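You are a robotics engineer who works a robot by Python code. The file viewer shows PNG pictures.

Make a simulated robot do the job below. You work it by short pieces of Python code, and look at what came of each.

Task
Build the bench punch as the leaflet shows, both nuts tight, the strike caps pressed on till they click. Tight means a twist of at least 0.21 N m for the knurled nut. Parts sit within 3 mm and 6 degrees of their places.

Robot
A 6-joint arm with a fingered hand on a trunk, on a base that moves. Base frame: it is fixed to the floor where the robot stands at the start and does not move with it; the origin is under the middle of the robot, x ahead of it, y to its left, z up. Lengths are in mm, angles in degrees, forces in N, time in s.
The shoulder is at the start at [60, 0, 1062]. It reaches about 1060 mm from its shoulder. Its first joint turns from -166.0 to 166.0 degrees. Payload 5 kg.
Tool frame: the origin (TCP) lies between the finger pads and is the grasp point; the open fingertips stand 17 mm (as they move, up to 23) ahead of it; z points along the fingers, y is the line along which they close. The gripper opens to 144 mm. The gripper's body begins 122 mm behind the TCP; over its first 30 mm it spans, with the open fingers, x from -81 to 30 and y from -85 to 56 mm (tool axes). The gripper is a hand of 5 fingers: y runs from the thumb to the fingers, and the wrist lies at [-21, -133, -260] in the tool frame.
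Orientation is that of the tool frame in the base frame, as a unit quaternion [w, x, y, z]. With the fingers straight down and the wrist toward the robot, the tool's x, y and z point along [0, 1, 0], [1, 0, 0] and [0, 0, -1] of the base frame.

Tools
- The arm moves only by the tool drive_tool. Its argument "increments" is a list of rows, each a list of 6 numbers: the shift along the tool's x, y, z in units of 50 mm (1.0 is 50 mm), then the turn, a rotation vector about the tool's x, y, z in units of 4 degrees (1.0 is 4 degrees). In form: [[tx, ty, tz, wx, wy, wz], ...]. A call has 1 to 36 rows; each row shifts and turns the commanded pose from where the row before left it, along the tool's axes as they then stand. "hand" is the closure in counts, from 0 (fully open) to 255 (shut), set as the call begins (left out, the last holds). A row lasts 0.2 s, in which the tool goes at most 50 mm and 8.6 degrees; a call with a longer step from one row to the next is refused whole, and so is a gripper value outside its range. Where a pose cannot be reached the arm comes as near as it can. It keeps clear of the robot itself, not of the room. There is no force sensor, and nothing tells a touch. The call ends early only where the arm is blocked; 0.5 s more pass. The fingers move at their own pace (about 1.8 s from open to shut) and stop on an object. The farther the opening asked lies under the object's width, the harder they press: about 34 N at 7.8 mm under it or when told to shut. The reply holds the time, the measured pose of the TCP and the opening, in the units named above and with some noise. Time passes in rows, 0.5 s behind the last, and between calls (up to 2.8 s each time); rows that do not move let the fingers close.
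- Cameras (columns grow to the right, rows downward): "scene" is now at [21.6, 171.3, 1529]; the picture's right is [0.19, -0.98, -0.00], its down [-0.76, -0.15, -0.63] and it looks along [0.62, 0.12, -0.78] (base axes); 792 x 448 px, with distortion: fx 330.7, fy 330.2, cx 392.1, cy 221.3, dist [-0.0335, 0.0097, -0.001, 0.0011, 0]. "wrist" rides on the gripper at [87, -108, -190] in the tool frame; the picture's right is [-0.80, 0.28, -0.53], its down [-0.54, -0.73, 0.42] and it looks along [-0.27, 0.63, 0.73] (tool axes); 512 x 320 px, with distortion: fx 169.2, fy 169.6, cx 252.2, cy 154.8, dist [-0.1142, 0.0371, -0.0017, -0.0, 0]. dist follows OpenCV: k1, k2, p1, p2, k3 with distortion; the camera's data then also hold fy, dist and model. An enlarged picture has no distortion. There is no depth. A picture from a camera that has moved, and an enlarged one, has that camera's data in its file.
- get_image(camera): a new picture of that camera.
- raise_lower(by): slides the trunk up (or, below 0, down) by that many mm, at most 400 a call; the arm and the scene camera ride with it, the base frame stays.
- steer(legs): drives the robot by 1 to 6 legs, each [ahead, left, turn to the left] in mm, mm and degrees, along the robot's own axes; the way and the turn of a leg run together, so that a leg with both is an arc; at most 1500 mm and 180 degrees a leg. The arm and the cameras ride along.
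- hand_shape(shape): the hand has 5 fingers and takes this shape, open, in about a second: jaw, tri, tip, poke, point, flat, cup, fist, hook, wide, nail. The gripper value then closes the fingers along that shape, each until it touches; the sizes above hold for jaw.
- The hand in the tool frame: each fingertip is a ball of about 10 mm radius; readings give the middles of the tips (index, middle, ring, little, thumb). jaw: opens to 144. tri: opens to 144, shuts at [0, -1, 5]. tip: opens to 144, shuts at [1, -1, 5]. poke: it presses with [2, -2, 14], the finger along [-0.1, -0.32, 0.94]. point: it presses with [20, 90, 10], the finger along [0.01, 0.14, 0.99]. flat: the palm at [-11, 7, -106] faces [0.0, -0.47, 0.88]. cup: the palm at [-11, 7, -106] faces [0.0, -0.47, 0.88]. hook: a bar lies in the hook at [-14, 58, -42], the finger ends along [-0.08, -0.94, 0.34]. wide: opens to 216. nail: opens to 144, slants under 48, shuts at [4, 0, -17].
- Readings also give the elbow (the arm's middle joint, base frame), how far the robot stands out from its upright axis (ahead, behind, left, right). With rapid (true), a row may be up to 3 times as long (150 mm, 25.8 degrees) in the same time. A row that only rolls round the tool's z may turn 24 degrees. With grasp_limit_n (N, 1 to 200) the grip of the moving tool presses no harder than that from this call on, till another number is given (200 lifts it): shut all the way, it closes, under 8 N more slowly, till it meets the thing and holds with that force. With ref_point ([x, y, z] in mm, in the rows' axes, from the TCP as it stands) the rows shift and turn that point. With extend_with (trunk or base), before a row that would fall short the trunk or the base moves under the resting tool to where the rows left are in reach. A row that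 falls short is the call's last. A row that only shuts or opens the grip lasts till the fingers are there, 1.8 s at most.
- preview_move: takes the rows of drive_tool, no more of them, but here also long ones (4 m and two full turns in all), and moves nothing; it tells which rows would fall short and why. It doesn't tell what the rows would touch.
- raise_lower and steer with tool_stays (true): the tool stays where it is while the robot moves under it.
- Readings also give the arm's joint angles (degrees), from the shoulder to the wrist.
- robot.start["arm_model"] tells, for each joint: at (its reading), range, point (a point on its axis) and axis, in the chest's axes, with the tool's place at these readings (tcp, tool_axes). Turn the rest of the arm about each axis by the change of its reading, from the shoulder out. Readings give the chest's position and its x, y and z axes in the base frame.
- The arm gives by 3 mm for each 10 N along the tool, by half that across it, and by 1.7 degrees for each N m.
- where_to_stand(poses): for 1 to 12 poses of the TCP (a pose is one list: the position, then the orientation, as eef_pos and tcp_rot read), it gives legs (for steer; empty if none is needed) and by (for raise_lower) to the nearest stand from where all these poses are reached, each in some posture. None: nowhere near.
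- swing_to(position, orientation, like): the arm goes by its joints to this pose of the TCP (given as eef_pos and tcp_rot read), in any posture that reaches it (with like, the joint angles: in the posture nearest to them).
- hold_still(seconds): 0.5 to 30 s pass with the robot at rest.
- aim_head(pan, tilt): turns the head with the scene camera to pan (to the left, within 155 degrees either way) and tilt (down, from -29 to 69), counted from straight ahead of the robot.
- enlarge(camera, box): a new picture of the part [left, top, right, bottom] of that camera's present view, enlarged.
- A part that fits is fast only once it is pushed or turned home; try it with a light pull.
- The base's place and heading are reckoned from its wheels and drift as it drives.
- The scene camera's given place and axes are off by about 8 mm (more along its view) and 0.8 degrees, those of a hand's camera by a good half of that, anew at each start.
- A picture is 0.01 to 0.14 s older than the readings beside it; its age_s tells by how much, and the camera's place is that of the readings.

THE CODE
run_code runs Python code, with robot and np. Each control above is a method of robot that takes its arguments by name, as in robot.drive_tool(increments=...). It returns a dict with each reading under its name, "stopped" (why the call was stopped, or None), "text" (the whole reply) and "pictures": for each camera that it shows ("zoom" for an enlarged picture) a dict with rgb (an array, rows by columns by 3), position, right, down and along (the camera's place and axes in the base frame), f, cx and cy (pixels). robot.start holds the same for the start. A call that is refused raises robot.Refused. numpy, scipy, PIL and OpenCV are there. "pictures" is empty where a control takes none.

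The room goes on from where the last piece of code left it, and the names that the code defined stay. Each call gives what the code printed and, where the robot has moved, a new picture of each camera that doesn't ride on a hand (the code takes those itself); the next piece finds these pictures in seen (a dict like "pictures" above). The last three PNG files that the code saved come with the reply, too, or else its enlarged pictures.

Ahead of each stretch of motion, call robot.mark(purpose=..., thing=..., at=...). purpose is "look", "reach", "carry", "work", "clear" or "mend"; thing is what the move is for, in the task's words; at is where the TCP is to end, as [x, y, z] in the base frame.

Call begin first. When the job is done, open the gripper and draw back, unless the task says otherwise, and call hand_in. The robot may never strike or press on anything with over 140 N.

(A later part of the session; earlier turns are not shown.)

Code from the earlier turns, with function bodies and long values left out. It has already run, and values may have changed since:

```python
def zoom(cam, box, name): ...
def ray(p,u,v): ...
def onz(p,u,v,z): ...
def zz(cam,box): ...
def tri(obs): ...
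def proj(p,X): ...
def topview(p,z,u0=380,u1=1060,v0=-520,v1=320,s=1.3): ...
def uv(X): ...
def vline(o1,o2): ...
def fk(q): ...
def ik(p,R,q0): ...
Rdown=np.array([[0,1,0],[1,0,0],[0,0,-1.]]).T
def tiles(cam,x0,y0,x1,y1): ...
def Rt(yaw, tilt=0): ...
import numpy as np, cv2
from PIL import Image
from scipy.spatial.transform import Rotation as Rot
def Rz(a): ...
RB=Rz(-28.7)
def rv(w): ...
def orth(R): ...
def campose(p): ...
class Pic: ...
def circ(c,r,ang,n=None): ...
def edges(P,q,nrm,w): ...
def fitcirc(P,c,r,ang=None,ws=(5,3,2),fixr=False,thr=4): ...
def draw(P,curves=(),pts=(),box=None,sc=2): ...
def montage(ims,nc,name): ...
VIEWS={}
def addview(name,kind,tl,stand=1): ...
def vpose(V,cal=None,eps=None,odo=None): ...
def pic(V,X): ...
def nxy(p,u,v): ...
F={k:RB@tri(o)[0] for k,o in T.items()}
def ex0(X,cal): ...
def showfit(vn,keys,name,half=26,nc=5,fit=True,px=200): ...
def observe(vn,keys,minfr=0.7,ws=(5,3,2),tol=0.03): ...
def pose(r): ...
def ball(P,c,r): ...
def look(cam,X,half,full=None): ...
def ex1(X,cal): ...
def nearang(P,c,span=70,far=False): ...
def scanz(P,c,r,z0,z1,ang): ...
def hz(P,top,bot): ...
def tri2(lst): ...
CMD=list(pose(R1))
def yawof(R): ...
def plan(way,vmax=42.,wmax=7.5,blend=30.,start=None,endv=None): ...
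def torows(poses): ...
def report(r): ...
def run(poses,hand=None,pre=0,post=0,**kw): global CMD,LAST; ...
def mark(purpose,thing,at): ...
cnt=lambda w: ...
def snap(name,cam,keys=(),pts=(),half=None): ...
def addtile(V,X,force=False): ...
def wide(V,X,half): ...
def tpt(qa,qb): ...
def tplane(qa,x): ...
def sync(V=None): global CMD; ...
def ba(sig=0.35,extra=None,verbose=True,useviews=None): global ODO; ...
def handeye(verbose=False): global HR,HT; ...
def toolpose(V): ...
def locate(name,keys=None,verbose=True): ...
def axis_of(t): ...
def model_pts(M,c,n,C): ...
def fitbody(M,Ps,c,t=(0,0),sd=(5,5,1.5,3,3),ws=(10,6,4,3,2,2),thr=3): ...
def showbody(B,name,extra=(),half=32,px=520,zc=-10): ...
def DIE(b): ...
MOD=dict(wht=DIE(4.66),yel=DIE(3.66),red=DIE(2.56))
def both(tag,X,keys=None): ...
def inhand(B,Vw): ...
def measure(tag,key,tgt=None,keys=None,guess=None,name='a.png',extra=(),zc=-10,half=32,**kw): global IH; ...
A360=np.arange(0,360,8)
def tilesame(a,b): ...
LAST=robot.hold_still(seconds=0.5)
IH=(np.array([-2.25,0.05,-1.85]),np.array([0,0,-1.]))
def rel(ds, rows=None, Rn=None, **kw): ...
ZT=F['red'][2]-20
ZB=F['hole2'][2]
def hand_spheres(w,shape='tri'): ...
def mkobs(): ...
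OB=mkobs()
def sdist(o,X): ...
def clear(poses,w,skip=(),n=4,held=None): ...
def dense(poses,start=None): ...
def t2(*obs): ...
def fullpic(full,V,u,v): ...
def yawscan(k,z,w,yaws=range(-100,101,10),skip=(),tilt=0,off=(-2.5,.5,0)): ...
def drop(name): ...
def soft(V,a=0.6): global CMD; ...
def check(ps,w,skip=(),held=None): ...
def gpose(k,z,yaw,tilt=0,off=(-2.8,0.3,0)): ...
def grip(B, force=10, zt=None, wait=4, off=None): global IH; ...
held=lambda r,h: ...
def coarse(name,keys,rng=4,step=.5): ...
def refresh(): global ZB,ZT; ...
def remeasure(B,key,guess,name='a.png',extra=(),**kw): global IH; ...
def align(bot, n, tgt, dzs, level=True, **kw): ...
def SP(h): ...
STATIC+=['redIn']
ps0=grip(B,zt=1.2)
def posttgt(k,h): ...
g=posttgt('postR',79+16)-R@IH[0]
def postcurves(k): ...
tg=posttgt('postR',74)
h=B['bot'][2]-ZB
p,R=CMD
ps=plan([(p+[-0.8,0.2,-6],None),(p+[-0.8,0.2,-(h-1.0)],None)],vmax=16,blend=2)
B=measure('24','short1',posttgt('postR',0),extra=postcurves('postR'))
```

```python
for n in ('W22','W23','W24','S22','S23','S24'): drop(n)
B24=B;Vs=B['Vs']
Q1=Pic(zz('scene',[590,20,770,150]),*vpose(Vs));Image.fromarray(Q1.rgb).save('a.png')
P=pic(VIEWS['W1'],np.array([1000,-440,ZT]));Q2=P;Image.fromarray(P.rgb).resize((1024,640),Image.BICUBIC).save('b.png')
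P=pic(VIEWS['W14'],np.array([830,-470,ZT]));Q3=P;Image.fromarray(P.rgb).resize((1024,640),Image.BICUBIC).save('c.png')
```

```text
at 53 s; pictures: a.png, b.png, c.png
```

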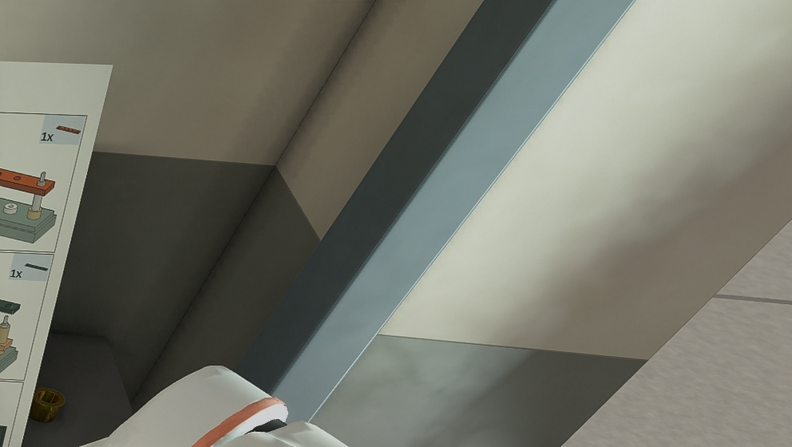

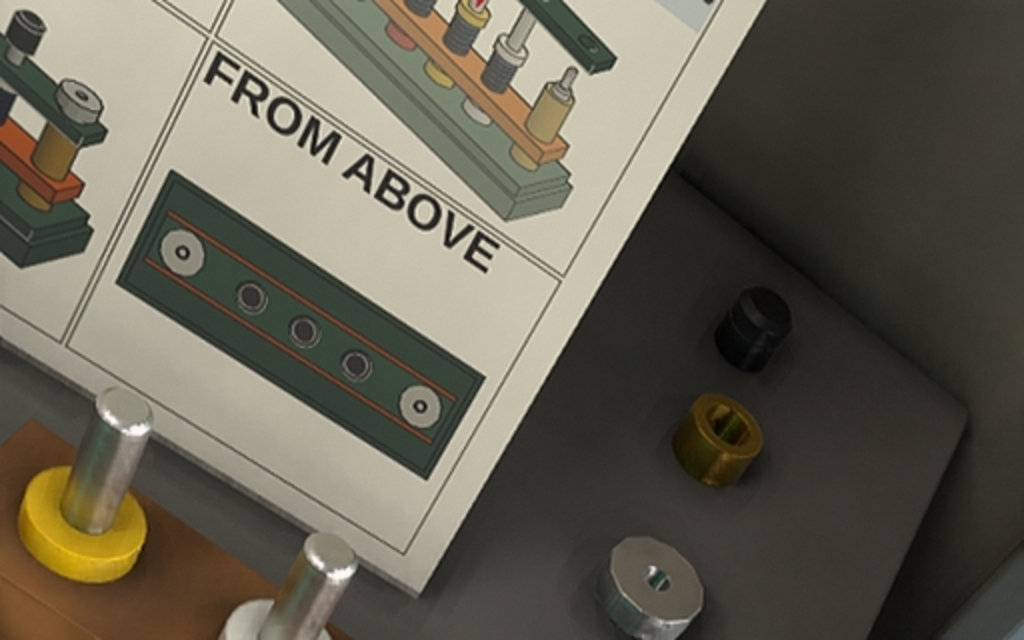

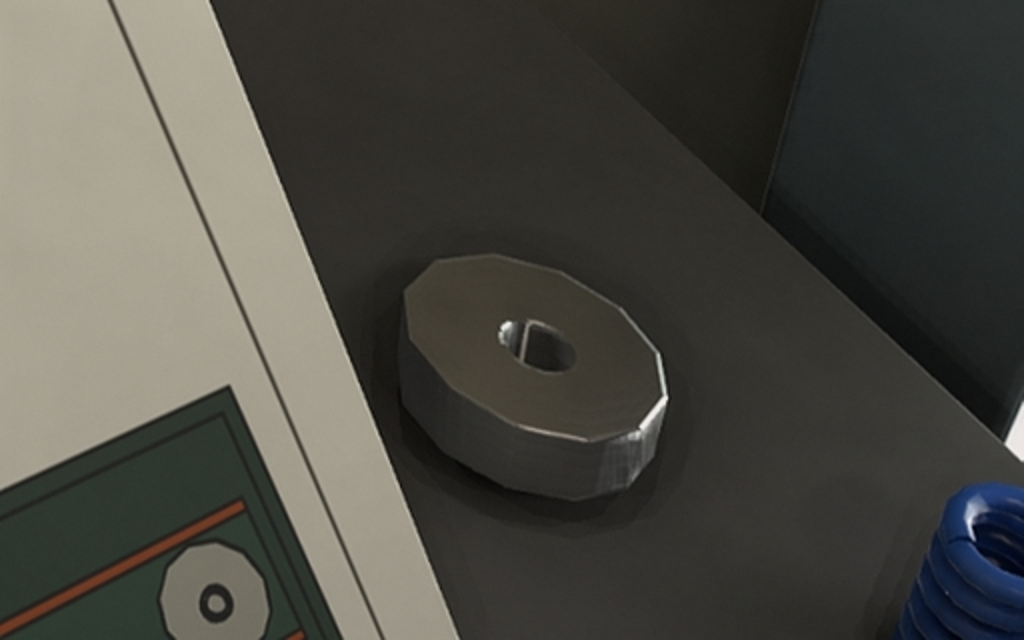

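```python
A0=Pic(dict(rgb=None,f=555.0,cx=108.6,cy=380.2),*vpose(VIEWS['S0']));B0=Pic(dict(rgb=None,f=278.3,cx=278.1,cy=276.5),*vpose(VIEWS['W0']))
print('corner',t2((A0,287,116),(B0,226,57),(Q1,275,165)))
print('jamb in',t2((A0,356,176),(B0,235,118),(Q1,379,334)))
print('jamb out',t2((A0,433,161),(B0,293,144),(Q1,648,359)))
def vl(*obs):
    A=[];bb=[]
    for P,u,v in obs:
        d=P.ray(u,v);n=np.array([-d[1],d[0]]);n/=np.linalg.norm(n);A.append(n);bb.append(n@P.C[:2])
    x=np.linalg.lstsq(np.array(A),np.array(bb),rcond=None)[0];return x,np.array(A)@x-bb
print('frame far edge',vl((Q1,320,239),(Q3,790/2,110/2),(B0,217,97)))
print('frame near edge',vl((Q1,408,200),(Q3,1016/2,415/2),(B0,221,118)))
print('table corner',Q2.onz(969/2,408/2,ZT),Q2.onz(677/2,170/2,ZT),Q1.onz(113,337,ZT))
print(Q1.onz(95,152,1005),Q1.onz(275,165,1005),Q1.onz(320,239,1005))
for k in ('short2','cap3','nut2','spr2'): print(k,F[k])
```

```text
corner [1019.06 -498.33 1009.46]
jamb in [ 801.99 -510.43 1004.83]
jamb out [ 806.62 -668.74 1003.95]
frame far edge (array([ 853.85, -471.5 ]), array([-1.34,  0.51,  0.92]))
frame near edge (array([ 804.25, -480.04]), array([-5.12,  1.68,  3.88]))
table corner [1032.35 -455.64  842.36] [1031.81 -317.19  842.36] [1035.01 -461.57  842.36]
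[1026.06 -371.81 1005.  ] [1030.18 -505.03 1005.  ] [ 919.34 -506.81 1005.  ]
short2 [ 908.57 -381.86  858.36]
cap3 [ 966.34 -371.42  863.84]
nut2 [ 825.46 -388.42  859.06]
spr2 [ 763.97 -412.11  873.02]
at 53 s; pictures: none, as the robot has not moved
```

```python
_mk=mkobs
def mkobs():
    O=_mk();O['frame']=('box',np.array([828,-496,1000]),np.array([29,25,1000]),np.eye(3));O['wall']=('box',np.array([1132,0,1000]),np.array([100,900,1000]),np.eye(3));O['side']=('box',np.array([920,-585,1000]),np.array([120,80,1000]),np.eye(3));return O
refresh()
p,R=toolpose(B['Vw'])
P=wide(Vs,p+R@np.array([-10,-80,-170]),170)
S=hand_spheres(16)
Image.fromarray(draw(P,[np.vstack([ball(P,p+R@s[:3],s[3]) for s in S[-14:]])],sc=1.5)).save('a.png')
V=VIEWS['S14'];p,R=toolpose(VIEWS['W14']);Pf=Pic(V['full'],*vpose(V));im=V['full']['rgb'].copy()
im=cv2.resize(im[40:260,480:720],None,fx=4,fy=4,interpolation=cv2.INTER_CUBIC)
C,Rc=vpose(V);C0,R0=V['pose']
for s in hand_spheres(38)[-14:]:
    X=ball(Pf,p+R@s[:3],s[3]);X=(C0+((X-C)@Rc)@R0.T)@RB
    for q in proj(V['full'],X): cv2.circle(im,(int((q[0]-480)*4),int((q[1]-40)*4)),1,(255,0,255),-1)
Image.fromarray(im).save('b.png')
```

```text
at 53 s; pictures: a.png, b.png
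```

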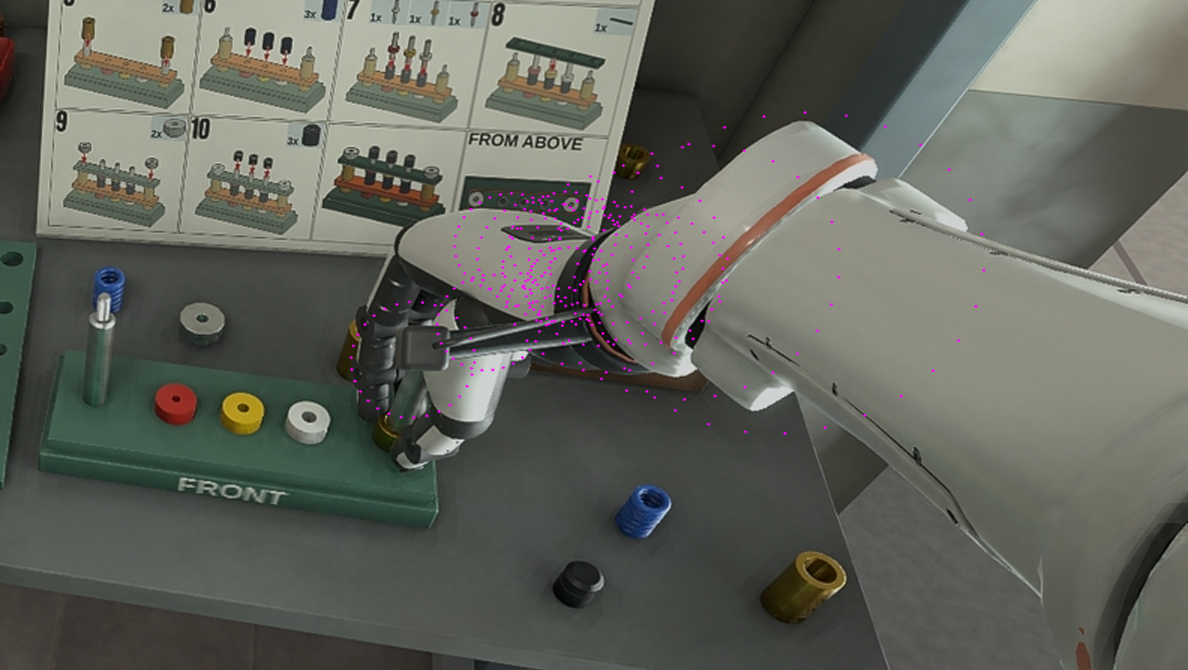

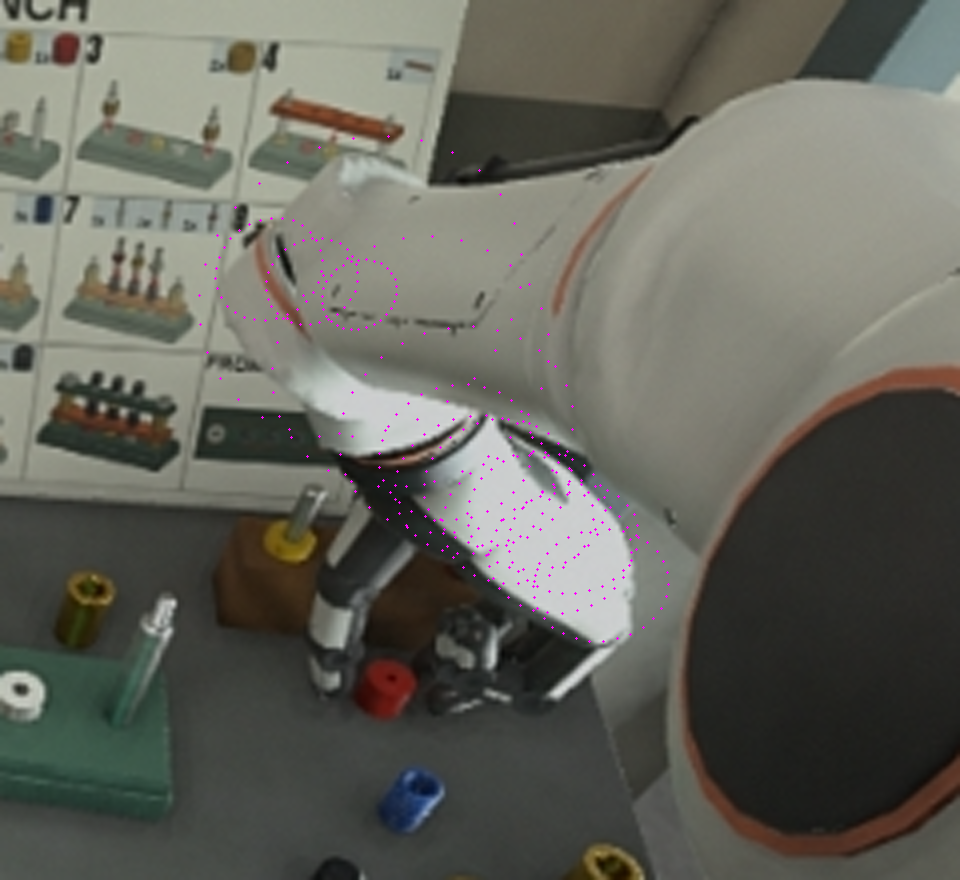

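```python
def Rt(yaw,tilt=0,roll=0):
    return Rz(yaw)@Rdown@Rot.from_euler('xy',[-tilt,roll],degrees=True).as_matrix()
def search(k,z,w,yaws,tilts=(0,4,8),rolls=(0,),offs=(0.8,2.5),skip=(),n=8,up=(0,0,1)):
    res=[]
    for y in yaws:
        for t in tilts:
            for ro in rolls:
                for oy in offs:
                    R=Rt(y,t,ro);g=np.r_[F[k][:2],z]-R@np.array([0,oy,0])
                    c=clear([(g+np.array(up)*h,R) for h in (0,8,16,30,50,80,110)],w,skip=(k,k+'c')+tuple(skip),n=3);res.append((c[0][1],y,t,ro,oy,c))
    for r in sorted(res,key=lambda r:-r[0])[:n]: print(r[1:])
search('short2',ZT+18,26,range(-30,11,4))
print();search('short2',ZT+18,26,range(-30,11,4),tilts=(0,),n=4)
```

```text
(2, 8, 0, 2.5, [('cap3', 8.6), ('frame', 9.8), ('nut2', 18.5)])
(-14, 8, 0, 2.5, [('cap3', 8.1), ('leaf', 9.5), ('frame', 19.4)])
(-2, 8, 0, 2.5, [('cap3', 8.0), ('frame', 13.6), ('nut2', 18.4)])
(-10, 8, 0, 2.5, [('cap3', 7.8), ('leaf', 13.7), ('frame', 18.3)])
(-6, 8, 0, 2.5, [('cap3', 7.8), ('frame', 17.5), ('leaf', 17.8)])
(2, 8, 0, 0.8, [('cap3', 7.6), ('frame', 9.9), ('nut2', 20.0)])
(-14, 8, 0, 0.8, [('cap3', 7.1), ('leaf', 10.1), ('frame', 19.6)])
(-2, 8, 0, 0.8, [('cap3', 7.1), ('frame', 13.5), ('nut2', 19.9)])

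(-22, 0, 0, 2.5, [('cap3', 5.6), ('leaf', 7.8), ('frame', 23.3)])
(-22, 0, 0, 0.8, [('cap3', 4.8), ('leaf', 7.9), ('frame', 23.7)])
(-18, 0, 0, 2.5, [('cap3', 4.4), ('leaf', 11.7), ('frame', 24.0)])
(-26, 0, 0, 0.8, [('leaf', 4.1), ('cap3', 6.4), ('frame', 23.2)])
at 53 s; pictures: none, as the robot has not moved
```

```python
OB['sR']=('cyl',F['postR'][:2].copy(),13.5,ZT,ZB+16)
soft(B['Vw'],0.6)
p,R0=CMD
up=plan([(np.r_[p[:2]+[0.8,0],992],Rt(10))],vmax=42)
g,R=gpose('short2',ZT+18,-18,1.5,off=(0,2.5,0))
ps=plan([(np.r_[p[:2]+[0.8,0],995],Rt(12)),(np.array([735,-385,992]),Rt(-16,1.5)),(g+[-15,0,85],R),(g+[0,0,28],R)],blend=30)
check(ps,30,skip=['short2','sR','base'])
print(robot.preview_move(increments=torows(ps))['text'])
```

```text
15 rows; clearance [('frame', 1.6), ('postR', 5.7), ('postRs', 9.7), ('leaf', 10.4)] | every row is in reach
every row is in reach
fingertips at the last pose, as now bent (base frame): [[993.0, 115.0, 882.0], [998.0, 91.0, 882.0], [976.0, 62.0, 981.0], [978.0, 45.0, 988.0], [958.0, 96.0, 883.0]]
at 53 s; pictures: scene
```

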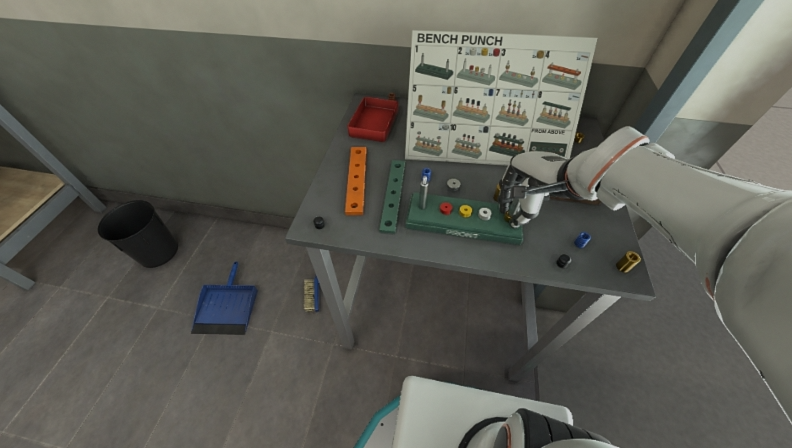

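```python
ps=plan([(np.r_[p[:2]+[1.5,0],995],Rt(12)),(np.array([735,-365,992]),Rt(-16,1.5)),(np.array([878,-368,950]),R),(g+[0,0,45],R),(g+[0,0,28],R)],blend=30,vmax=40)
check(ps,28,skip=['short2','sR','base'])
c=clear(dense(ps),28,skip=['short2','sR','base','postR','postRs']);assert c[0][1]>8
mark('clear','short spacer',CMD[0]);rel([[0.5,0,1.2]]*3,hand=cnt(29))
STATIC=[k for k in STATIC if k!='postR']+['postR']
mark('reach','second short spacer',g);run(ps,post=2)
Vw=snap('W25','wrist',['short2','cap3','nut2','spr2','pR','pW','pY']);Vs=snap('S25','scene',['postR','short2'],[posttgt('postR',10)])
Image.fromarray(Vw['full']['rgb']).resize((1280,800),Image.BICUBIC).save('b.png')
o=showfit('W25',['short2','cap3','nut2','spr2','pR','pW','pY'],'a.png',fit=False)
```

```text
16 rows; clearance [('postR', 4.8), ('postRs', 8.8), ('leaf', 9.3), ('frame', 17.1)] | every row is in reach
t 54.5 tcp [ 547.43 -179.55  890.5 ] yaw 15.0 err [-0.14  0.2   0.39] [-0.14  0.01 -0.01] width 26.0 stopped None q [8.2, -14.2, 0.0, 134.1, 25.5, 32.3, -56.4]
   tips [[12.5, 23.6, 6.3], [-12.0, 24.2, 6.4], [-36.6, -7.7, -88.0], [-52.5, -10.6, -96.2], [-0.7, -25.9, 3.8]]
t 58.2 tcp [ 905.6  -383.28  886.6 ] yaw -18.5 err [-0.59 -2.18 -1.7 ] [-0.13 -0.17 -0.47] width 27.4 stopped None q [13.8, 45.3, 0.0, 55.6, -17.0, 47.2, -5.1]
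   tips [[12.5, 23.6, 6.3], [-12.0, 24.2, 6.4], [-36.4, -9.8, -79.2], [-51.0, -12.0, -87.9], [-0.7, -25.9, 3.8]]
at 58 s; pictures: scene, b.png, a.png
```

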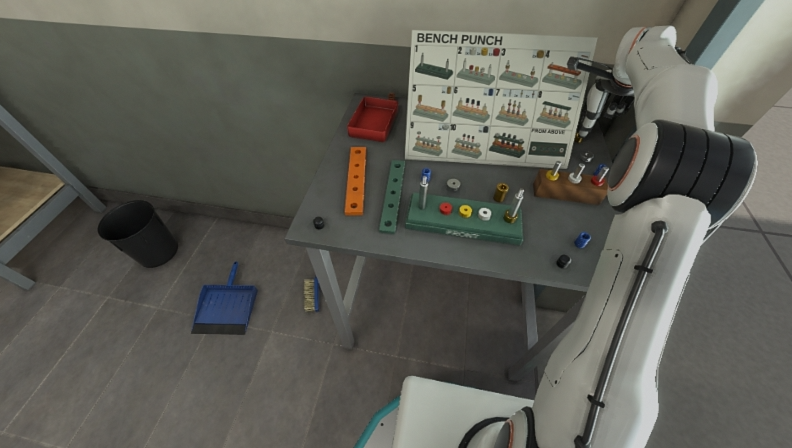

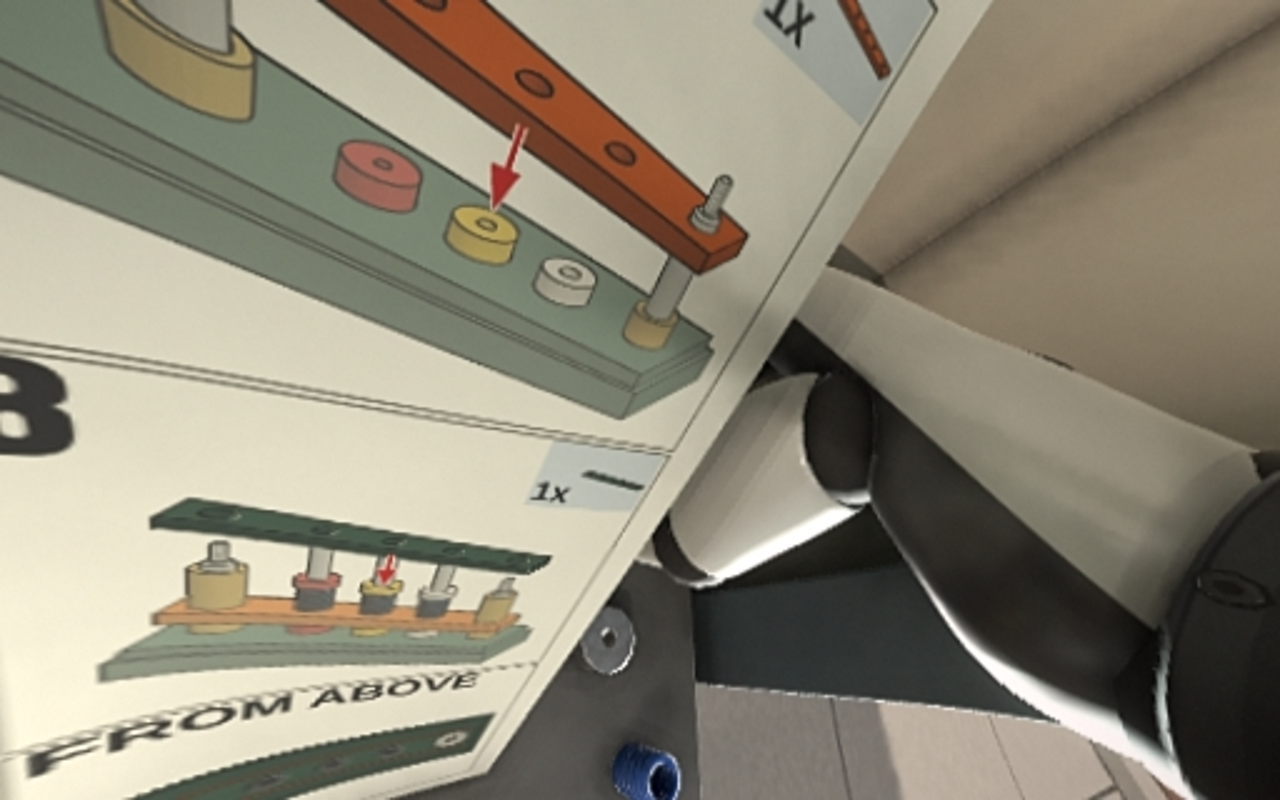

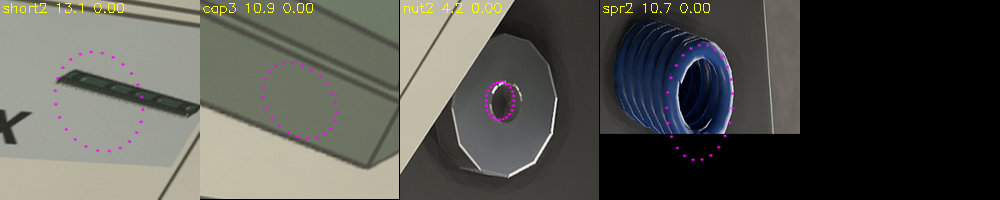

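```python
for k in STATIC: addtile(Vs,F[k])
locate('S25')
MOD['nut']=dict(c=[(0,4.2,'all'),(0,15.75,'all'),(-10.2,15.7,'near')],l=[],h=16)
MOD['cap']=dict(c=[(-2,10.9,'all'),(0,8.6,'all'),(-22,10.9,'near')],l=[(-21,-3,10.9)],h=22)
MOD['spr']=dict(c=[(-2,10.6,'far'),(-2,6.6,'far'),(-28,10.6,'near')],l=[(-27,-3,10.6)],h=30)
def multi(k,m,views,name,z,sd=(3,3,.4,.2,.2),**kw):
    Ps=[pic(VIEWS[v],F[k]-[0,0,8]) for v in views];Bx=fitbody(MOD[m],Ps,np.r_[F[k][:2],z],sd=sd,**kw);print(k,Bx['c'],'was',F[k],Bx['inl'],Bx['sd'][:3]);showbody(Bx,name,px=260,half=24,zc=-MOD[m]['h']/2);return Bx
b1=multi('short2','short2',['S1','W0','W1','S25'],'a.png',ZT+16,ws=(6,4,3,2))
b2=multi('cap3','cap',['W0','W1'],'b.png',ZT+22,ws=(6,4,3,2),thr=2)
b3=multi('cap1','cap',['S0','S1','W0','W1'],'c.png',ZT+22,sd=(3,3,2,.2,.2),ws=(6,4,3,2),thr=2)
```

```text
S25 eps [-0.04 -0.02 -0.1  -0.   -0.    0.  ] {'long2': 0.2, 'nut1': 0.0, 'postL': 0.1, 'pY': 0.0, 'pW': 0.1, 'pR': 0.0, 'or0': 0.1, 'or4': 0.0, 'gr0': 0.2, 'gr4': 0.1, 'whtIn': 0.2, 'yelIn': 0.1, 'redIn': 0.2, 'postR': 0.2}
short2 [ 908.8  -381.66  857.96] was [ 908.57 -381.86  858.36] [0.48, 0.84, 0.82, 0.24] [0.16 0.05 0.11]
cap3 [ 969.12 -371.4   863.86] was [ 966.34 -371.42  863.84] [0.54, 0.54] [0.55 0.07 0.36]
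cap1 [ 475.18 -291.33  863.73] was [ 475.98 -291.11  861.47] [0.54, 0.48, 0.48, 0.53] [0.03 0.02 0.06]
at 58 s; pictures: a.png, b.png, c.png
```

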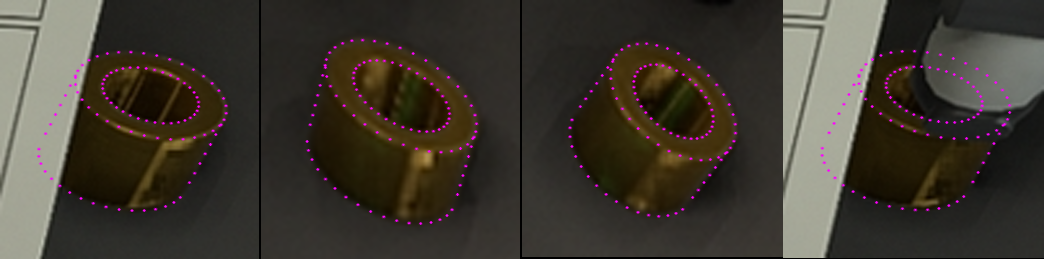

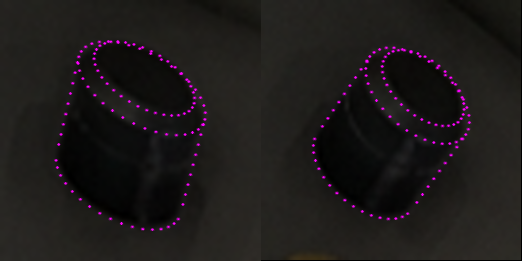

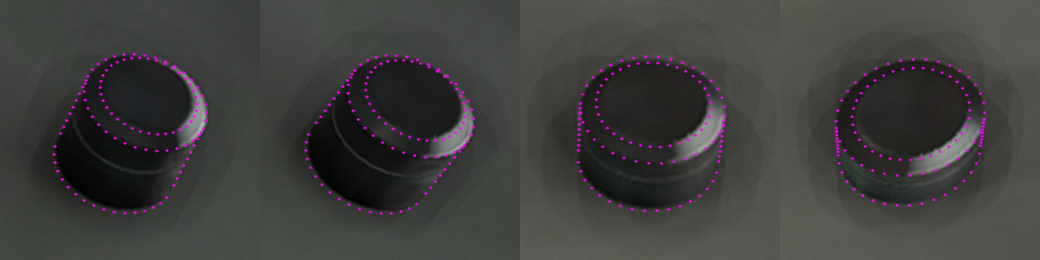

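```python
F['short2']=b1['c'].copy();F['cap3']=b2['c']-[0,0,2];F['cap1']=b3['c']-[0,0,2]
b4=multi('nut2','nut',['S0','S1','W0','W1','W14'],'a.png',ZT+16,ws=(6,4,3,2));F['nut2']=b4['c'].copy()
b5=multi('spr2','spr',['S0','W0','W1','W14'],'b.png',ZT+30,sd=(3,3,1,.2,.2),ws=(8,6,4,3,2));F['spr2']=b5['c'].copy()
b6=multi('nut2','nut',['W25'],'c.png',F['nut2'][2],sd=(3,3,1,.2,.2),ws=(6,4,3,2))
pt=toolpose(Vw)[0];print('cam-based',pt-CMD[0],'nut-corrected',pt-(b6['c']-F['nut2'])-CMD[0],'reading',pose(LAST)[0]-CMD[0])
refresh()
```

```text
nut2 [ 825.62 -388.65  858.43] was [ 825.46 -388.42  859.06] [0.77, 0.62, 0.77, 0.8, 0.6] [0.06 0.04 0.06]
spr2 [ 765.31 -411.82  873.46] was [ 763.97 -412.11  873.02] [0.75, 0.77, 0.82, 0.67] [0.05 0.05 0.05]
nut2 [ 824.93 -390.11  859.25] was [ 825.62 -388.65  858.43] [0.55] [0.03 0.23 0.39]
cam-based [-0.96 -3.35 -1.22] nut-corrected [-0.27 -1.89 -2.03] reading [-0.59 -2.18 -1.7 ]
at 58 s; pictures: a.png, b.png, c.png
```

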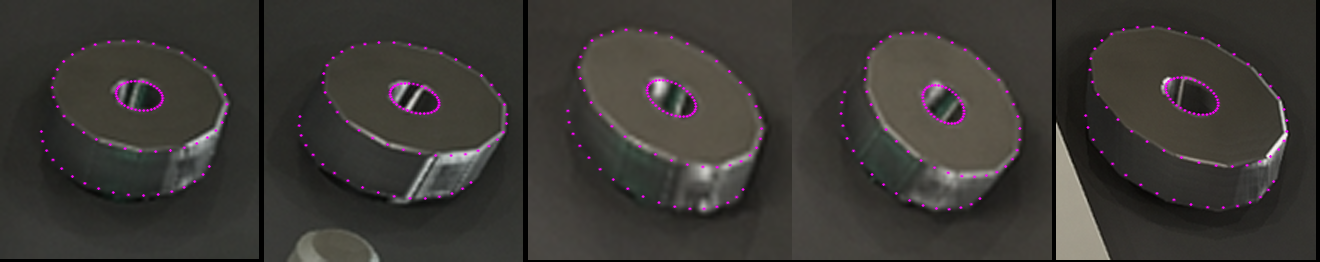

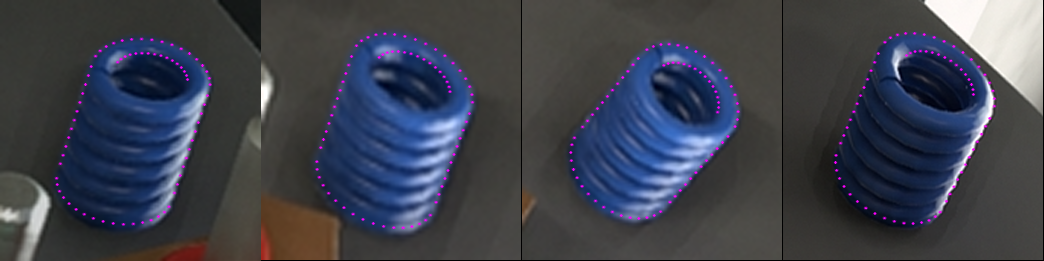

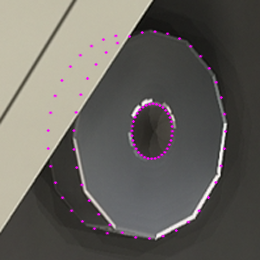

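```python
CMD[0]=CMD[0]+[-0.4,-2.0,-1.8]
g,R=gpose('short2',ZT+17.8,-18,1.5,off=(0,2.2,0))
ps=plan([(g+[0,0,16],R),(g,R)],vmax=14,blend=5)
check(ps,27,skip=['short2'])
mark('reach','second short spacer',g);run(ps,post=1)
Vs=snap('S26','scene',['short2']);P=pic(Vs,F['short2']);Image.fromarray(draw(P,[model_pts(MOD['short2'],F['short2'],np.array([0,0,1.]),P.C)[0][::2]],sc=1.3)).save('a.png')
```

```text
3 rows; clearance [('cap3', 7.6), ('leaf', 11.3), ('frame', 21.2), ('nut2', 25.8)] | every row is in reach
t 59.9 tcp [ 907.4  -380.61  862.5 ] yaw -18.5 err [0.69 0.36 2.39] [-0.24 -0.21 -0.47] width 27.4 stopped None q [13.5, 46.0, 0.0, 57.9, -16.6, 43.6, -3.2]
   tips [[12.5, 23.6, 6.3], [-12.0, 24.2, 6.4], [-36.4, -9.8, -79.2], [-51.0, -12.0, -87.9], [-0.7, -25.9, 3.8]]
at 60 s; pictures: scene, a.png
```

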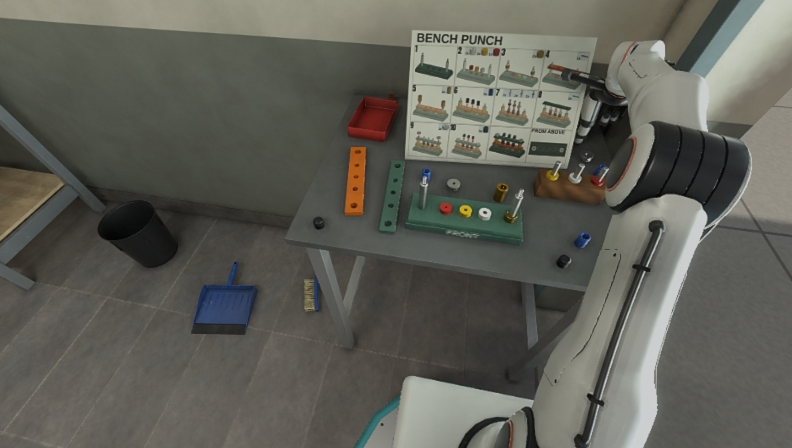

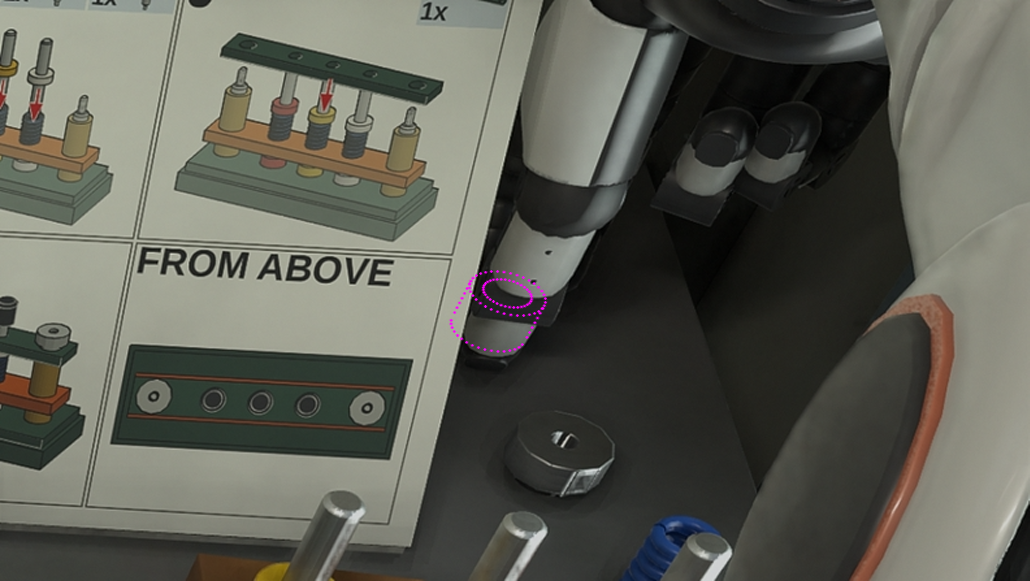

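```python
Vw=snap('W26','wrist',['nut2','spr2'])
b6=multi('nut2','nut',['W26'],'c.png',F['nut2'][2],sd=(3,3,1.5,.2,.2),ws=(8,6,4,3,2))
pt=toolpose(Vw)[0];print('cam-based',pt-CMD[0],'nut-corrected',pt-(b6['c']-F['nut2'])-CMD[0],'reading',pose(LAST)[0]-CMD[0])
print(LAST['text'])
Image.fromarray(Vw['full']['rgb']).resize((1024,640),Image.BICUBIC).save('b.png')
```

```text
nut2 [ 825.45 -389.26  856.99] was [ 825.62 -388.65  858.43] [0.42] [0.03 0.29 0.42]
cam-based [0.55 1.08 1.02] nut-corrected [0.71 1.69 2.46] reading [0.69 0.36 2.39]
time_s: 59.9
eef_pos: [978.7, 101.9, 862.5]
tcp_rot: [0.011, 0.641, 0.767, 0.011]
width: 27.4
shape: tri
fingertips: [[12.5, 23.6, 6.3], [-12.0, 24.2, 6.4], [-36.4, -9.8, -79.2], [-51.0, -12.0, -87.9], [-0.7, -25.9, 3.8]]
joint angles: [13.5, 46.0, 0.0, 57.9, -16.6, 43.6, -3.2]
elbow: [446.4, -53.5, 1180.6]
joints allow a turn about the tool's z of: [50.0, -40.0]
trunk travel left (down, up): [-371.0, 219.0]
robot x, y, heading: [125.3, -158.3, 28.8]
stands out: [946.0, 319.0, 319.0, 319.0]
chest position: [125.7, -156.2, 962.2]
chest axes: [[0.8755, 0.4832, -0.0018], [-0.4832, 0.8755, 0.0001], [0.0016, 0.0008, 1.0]]
head pan, tilt: [11.0, 51.0]
at 60 s; pictures: c.png, b.png
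```

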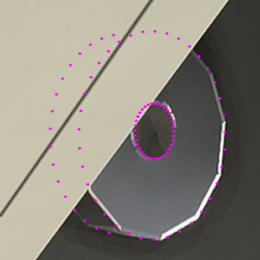

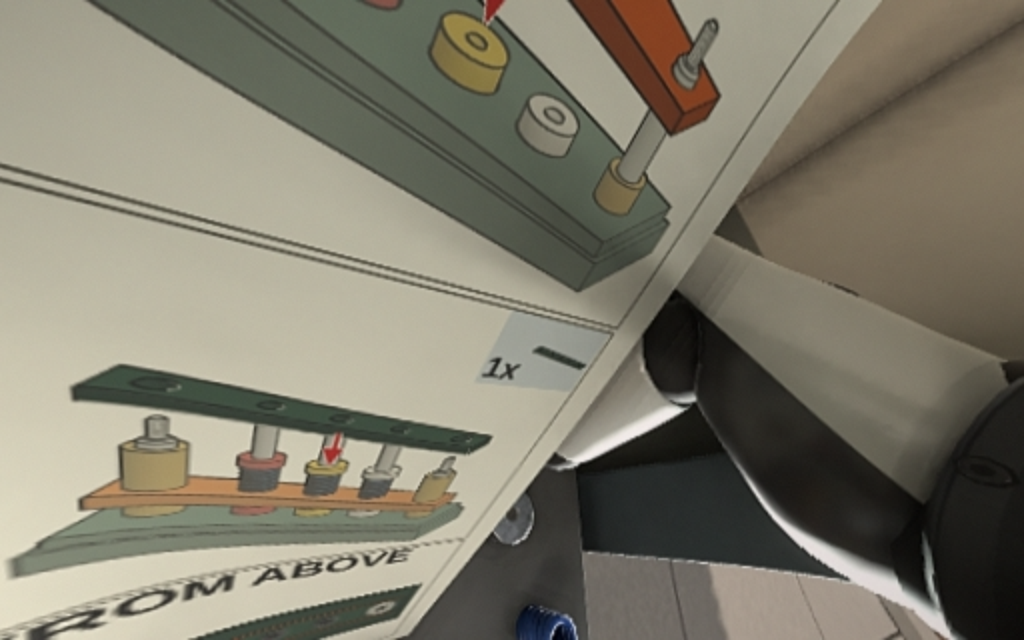

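```python
CMD[0]=CMD[0]+[0.6,1.0,2.0]
mark('reach','second short spacer',g);run([(g,R)]*5,hand=255,grasp_limit_n=10)
IH=(np.array([0,3.0,1.0]),np.array([0,0,-1.]))
p=CMD[0];R2=Rt(35);g2=posttgt('postL',79+16)-R2@IH[0]
ps=plan([(p+[0,0,45],R),(np.array([878,-368,950]),R),(np.array([735,-360,1000]),Rt(-16,1.5)),(np.r_[g2[:2],1005],R2),(g2,R2)],blend=28,vmax=40)
check(ps,16,skip=['short2','postLs'],held=held(10,16))
```

```text
t 61.4 tcp [ 906.18 -380.97  860.  ] yaw -18.5 err [-0.53  0.01 -0.11] [-0.24 -0.21 -0.47] width 15.9 stopped None q [13.6, 45.9, 0.0, 58.4, -16.5, 43.2, -3.2]
   tips [[12.8, 17.3, 6.4], [-13.2, 17.0, 6.0], [-35.3, -10.3, -85.6], [-50.5, -9.9, -95.0], [0.4, -19.6, 3.9]]
19 rows; clearance [('postL', 0.0), ('leaf', 8.3), ('cap3', 12.4), ('frame', 17.9)] | every row is in reach
at 61 s; pictures: scene
```

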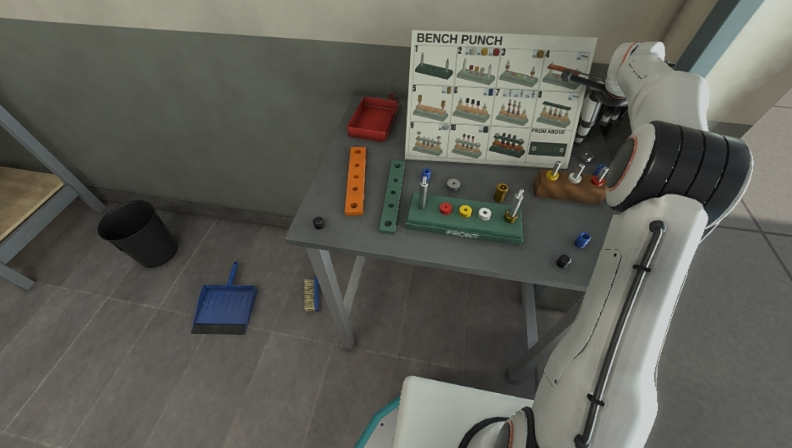

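```python
mark('carry','second short spacer',g2);run(ps,post=2)
del OB['short2']
B=measure('27','short2',posttgt('postL',74),extra=postcurves('postL'))
```

```text
t 66.3 tcp [543.63  10.08 964.4 ] yaw 34.5 err [-1.16  0.67 -3.86] [-0.23 -0.26 -0.52] width 16.9 stopped None q [-17.7, -11.6, 0.0, 119.8, 5.3, 42.9, -37.8]
   tips [[11.9, 17.1, 4.7], [-12.4, 15.7, 6.7], [-36.1, -5.9, -93.3], [-52.7, -7.9, -99.9], [-1.2, -18.7, 2.2]]
W27 eps [ 0.2   0.61 -0.25  0.05  0.03 -0.02] {'long2': 1.6, 'pY': 0.1, 'pW': 0.1, 'or0': 0.0, 'or4': 0.1, 'gr0': 0.0, 'gr4': 0.3, 'whtIn': 0.1, 'yelIn': 0.2, 'redIn': 0.1}
S27 eps [-0.11 -0.03 -0.05 -0.   -0.01  0.  ] {'long1': 0.0, 'long2': 0.0, 'nut1': 0.1, 'pY': 0.1, 'or0': 0.0, 'or4': 0.0, 'gr0': 0.1, 'gr4': 0.1, 'whtIn': 0.1, 'yelIn': 0.1, 'redIn': 0.1, 'postR': 0.1}
tool [544.55   9.79 966.2 ] vs cmd [-0.24  0.38 -2.06] | top [546.82  10.26 966.6 ] tilt [1.01 1.93] inl [0.51, 0.46] sd [0.14 0.03 0.17 0.2  0.21] | in hand [-0.9   2.14 -0.39]
bottom - target [-0.71 -1.41  4.35]  top - target [-0.43 -0.87 20.34]
at 66 s; pictures: scene, a.png
```

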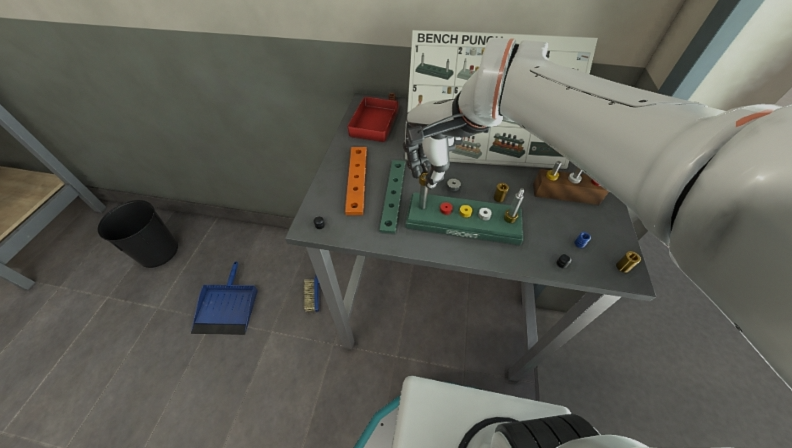

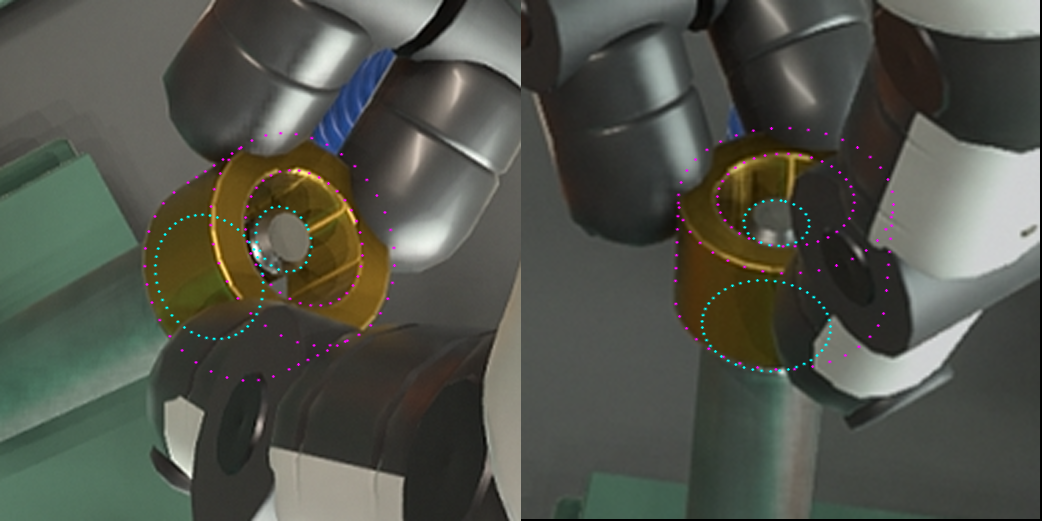

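```python
tg=posttgt('postL',74)
mark('carry','second short spacer',CMD[0]+[0,0,-77])
align(B['bot'],B['n'],tg+[-0.4,0,0],[3,1,-2,-6],post=1)
B=measure('28','short2',tg,extra=postcurves('postL'))
```

```text
t 67.6 tcp [543.77  10.34 955.5 ] yaw 34.9 err [-1.02  0.12 -2.36] [-0.24 -0.19 -0.08] width 16.9 stopped None q [-16.7, -12.0, 0.0, 122.1, 11.0, 39.8, -41.9]
   tips [[11.9, 17.1, 4.7], [-12.4, 15.7, 6.7], [-36.1, -5.9, -93.3], [-52.7, -7.9, -99.9], [-1.2, -18.7, 2.2]]
W28 eps [ 0.83  0.44  0.47  0.   -0.   -0.  ] {'long2': 0.8, 'postL': 0.1, 'pY': 0.3, 'or0': 0.2, 'or4': 0.2, 'gr0': 0.1, 'gr4': 0.2, 'whtIn': 0.1, 'yelIn': 0.2, 'redIn': 0.4}
S28 eps [-0.06 -0.21 -0.06  0.   -0.01  0.02] {'long1': 0.1, 'long2': 0.1, 'nut1': 0.2, 'postL': 0.2, 'pY': 0.1, 'or0': 0.0, 'or4': 0.1, 'gr0': 0.1, 'gr4': 0.1, 'whtIn': 0.1, 'yelIn': 0.1, 'redIn': 0.3, 'postR': 0.1}
tool [544.99  10.56 956.4 ] vs cmd [ 0.2   0.34 -1.46] | top [547.33  10.99 956.67] tilt [-0.22 -0.26] inl [0.58, 0.48] sd [0.15 0.03 0.18 0.2  0.2 ] | in hand [-0.99  2.16 -0.21]
bottom - target [ 0.14 -0.07 -5.59]  top - target [ 0.08 -0.15 10.41]
at 68 s; pictures: scene, a.png
```

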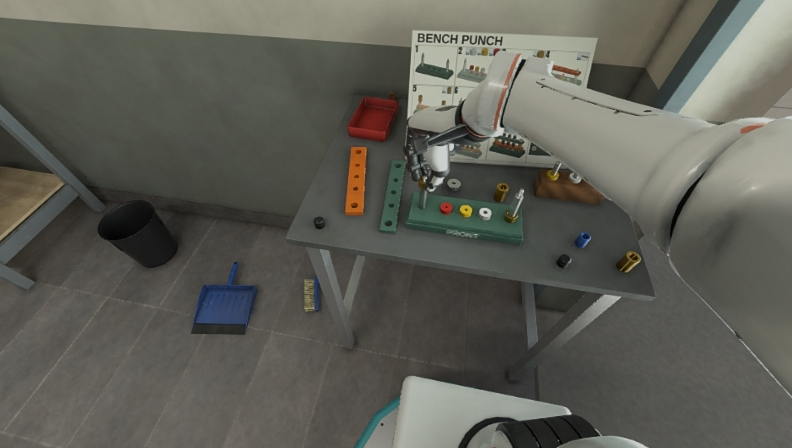

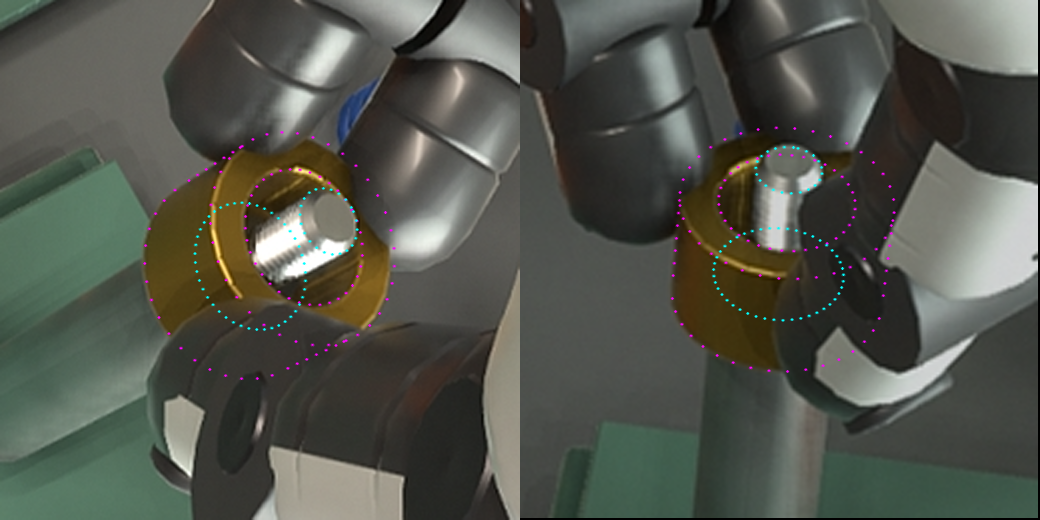

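```python
for n in ('W25','W26','W27','W28','S25','S26','S27','S28'): drop(n)
soft(B['Vw'],0.6);dz=toolpose(B['Vw'])[0][2]-CMD[0][2]
h=B['bot'][2]-dz-ZB;p,R=CMD
ps=plan([(p+[-0.2,0,-6],None),(p+[-0.8,0,-(h-1.5)],None)],vmax=18,blend=2)
run(ps,post=0)
OB['sL']=('cyl',F['postL'][:2].copy(),13.5,ZT,ZB+16)
def plate(k):
    d=F[k+'0']-F[k+'4'];return (F[k+'0']+F[k+'4'])/2,np.degrees(np.arctan2(d[1],d[0]))
c,a=plate('or');print(c,a,np.linalg.norm(F['or0']-F['or4']),ZT)
R=Rt(a+90);g=np.r_[c[:2],ZT+17.5]-R@np.array([0,0.5,0]);p=CMD[0]
ps=plan([(np.r_[p[:2],992],Rt(50)),(np.r_[g[:2]+[-10,-30],975],R),(g+[0,0,40],R),(g+[0,0,3],R)],blend=28)
check(ps,56,skip=['or','base','sL'])
```

```text
t 69.0 tcp [544.91  10.97 889.  ] yaw 34.9 err [ 0.8   0.54 -0.5 ] [-0.08 -0.08 -0.03] width 14.8 stopped None q [-16.8, -8.0, 0.0, 128.3, 21.4, 28.9, -47.4]
   tips [[11.9, 15.9, 4.9], [-12.9, 15.7, 5.0], [-36.1, -5.9, -93.3], [-52.7, -7.9, -99.9], [-1.0, -19.3, 4.1]]
[629.21 186.63 854.33] 12.591489859404955 189.96134480355957 842.3647883126349
14 rows; clearance [('postLs', 9.0), ('postL', 17.4), ('redIn', 21.2), ('gr', 28.4)] | every row is in reach
at 69 s; pictures: scene
```

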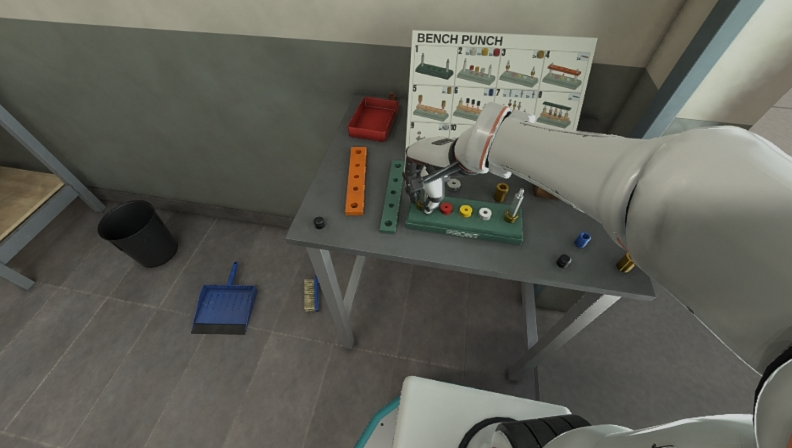

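```python
mark('clear','second short spacer',CMD[0]);rel([[0,0,0.5]]*3,hand=cnt(57))
mark('reach','orange plate',g);run(ps,post=2)
STATIC=[k for k in STATIC if k not in()]
Vw,Vs,Ps=both('29',c)
p,R=toolpose(Vw);print('tool',p,'vs cmd',p-CMD[0],'yaw',yawof(R),'plate centre in tool',R.T@(c-p),'rot err',np.degrees(Rot.from_matrix(R@CMD[1].T).as_rotvec()))
Image.fromarray(wide(Vw,c,90).rgb).resize((1024,640),Image.BICUBIC).save('a.png');Image.fromarray(wide(Vs,c+[-30,-90,20],130).rgb).save('b.png')
```

```text
t 70.9 tcp [544.41  13.18 889.5 ] yaw 34.9 err [ 0.3   2.75 -0.5 ] [-0.08 -0.08 -0.03] width 57.4 stopped None q [-16.9, -7.9, 0.0, 128.2, 21.2, 28.9, -47.1]
   tips [[12.0, 38.6, 5.0], [-11.9, 38.6, 5.9], [-35.0, -10.8, -78.5], [-51.8, -11.8, -88.0], [0.2, -40.5, 4.2]]
t 74.2 tcp [630.02 187.03 861.7 ] yaw 102.5 err [ 0.69  0.88 -1.16] [ 0.15  0.21 -0.07] width 56.9 stopped None q [-23.4, 36.1, 0.0, 73.6, 17.0, 80.3, -116.6]
   tips [[12.0, 38.6, 5.0], [-12.5, 39.1, 5.9], [-35.0, -10.8, -78.5], [-51.8, -11.8, -88.0], [0.2, -40.5, 4.2]]
W29 eps [-0.66 -0.6  -0.32 -0.03  0.05  0.01] {'or4': 0.2, 'gr0': 0.1, 'gr4': 0.1}
S29 eps [ 0.13 -0.11  0.16  0.    0.02  0.01] {'long1': 0.1, 'nut1': 0.2, 'postL': 0.2, 'or0': 0.1, 'or4': 0.1, 'gr0': 0.1, 'gr4': 0.1, 'whtIn': 0.1, 'yelIn': 0.0, 'redIn': 0.0}
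tool [631.23 185.42 861.97] vs cmd [ 1.91 -0.73 -0.9 ] yaw 102.60955434212327 plate centre in tool [1.67 1.6  7.65] rot err [0.13 0.3  0.02]
at 74 s; pictures: scene, a.png, b.png
```

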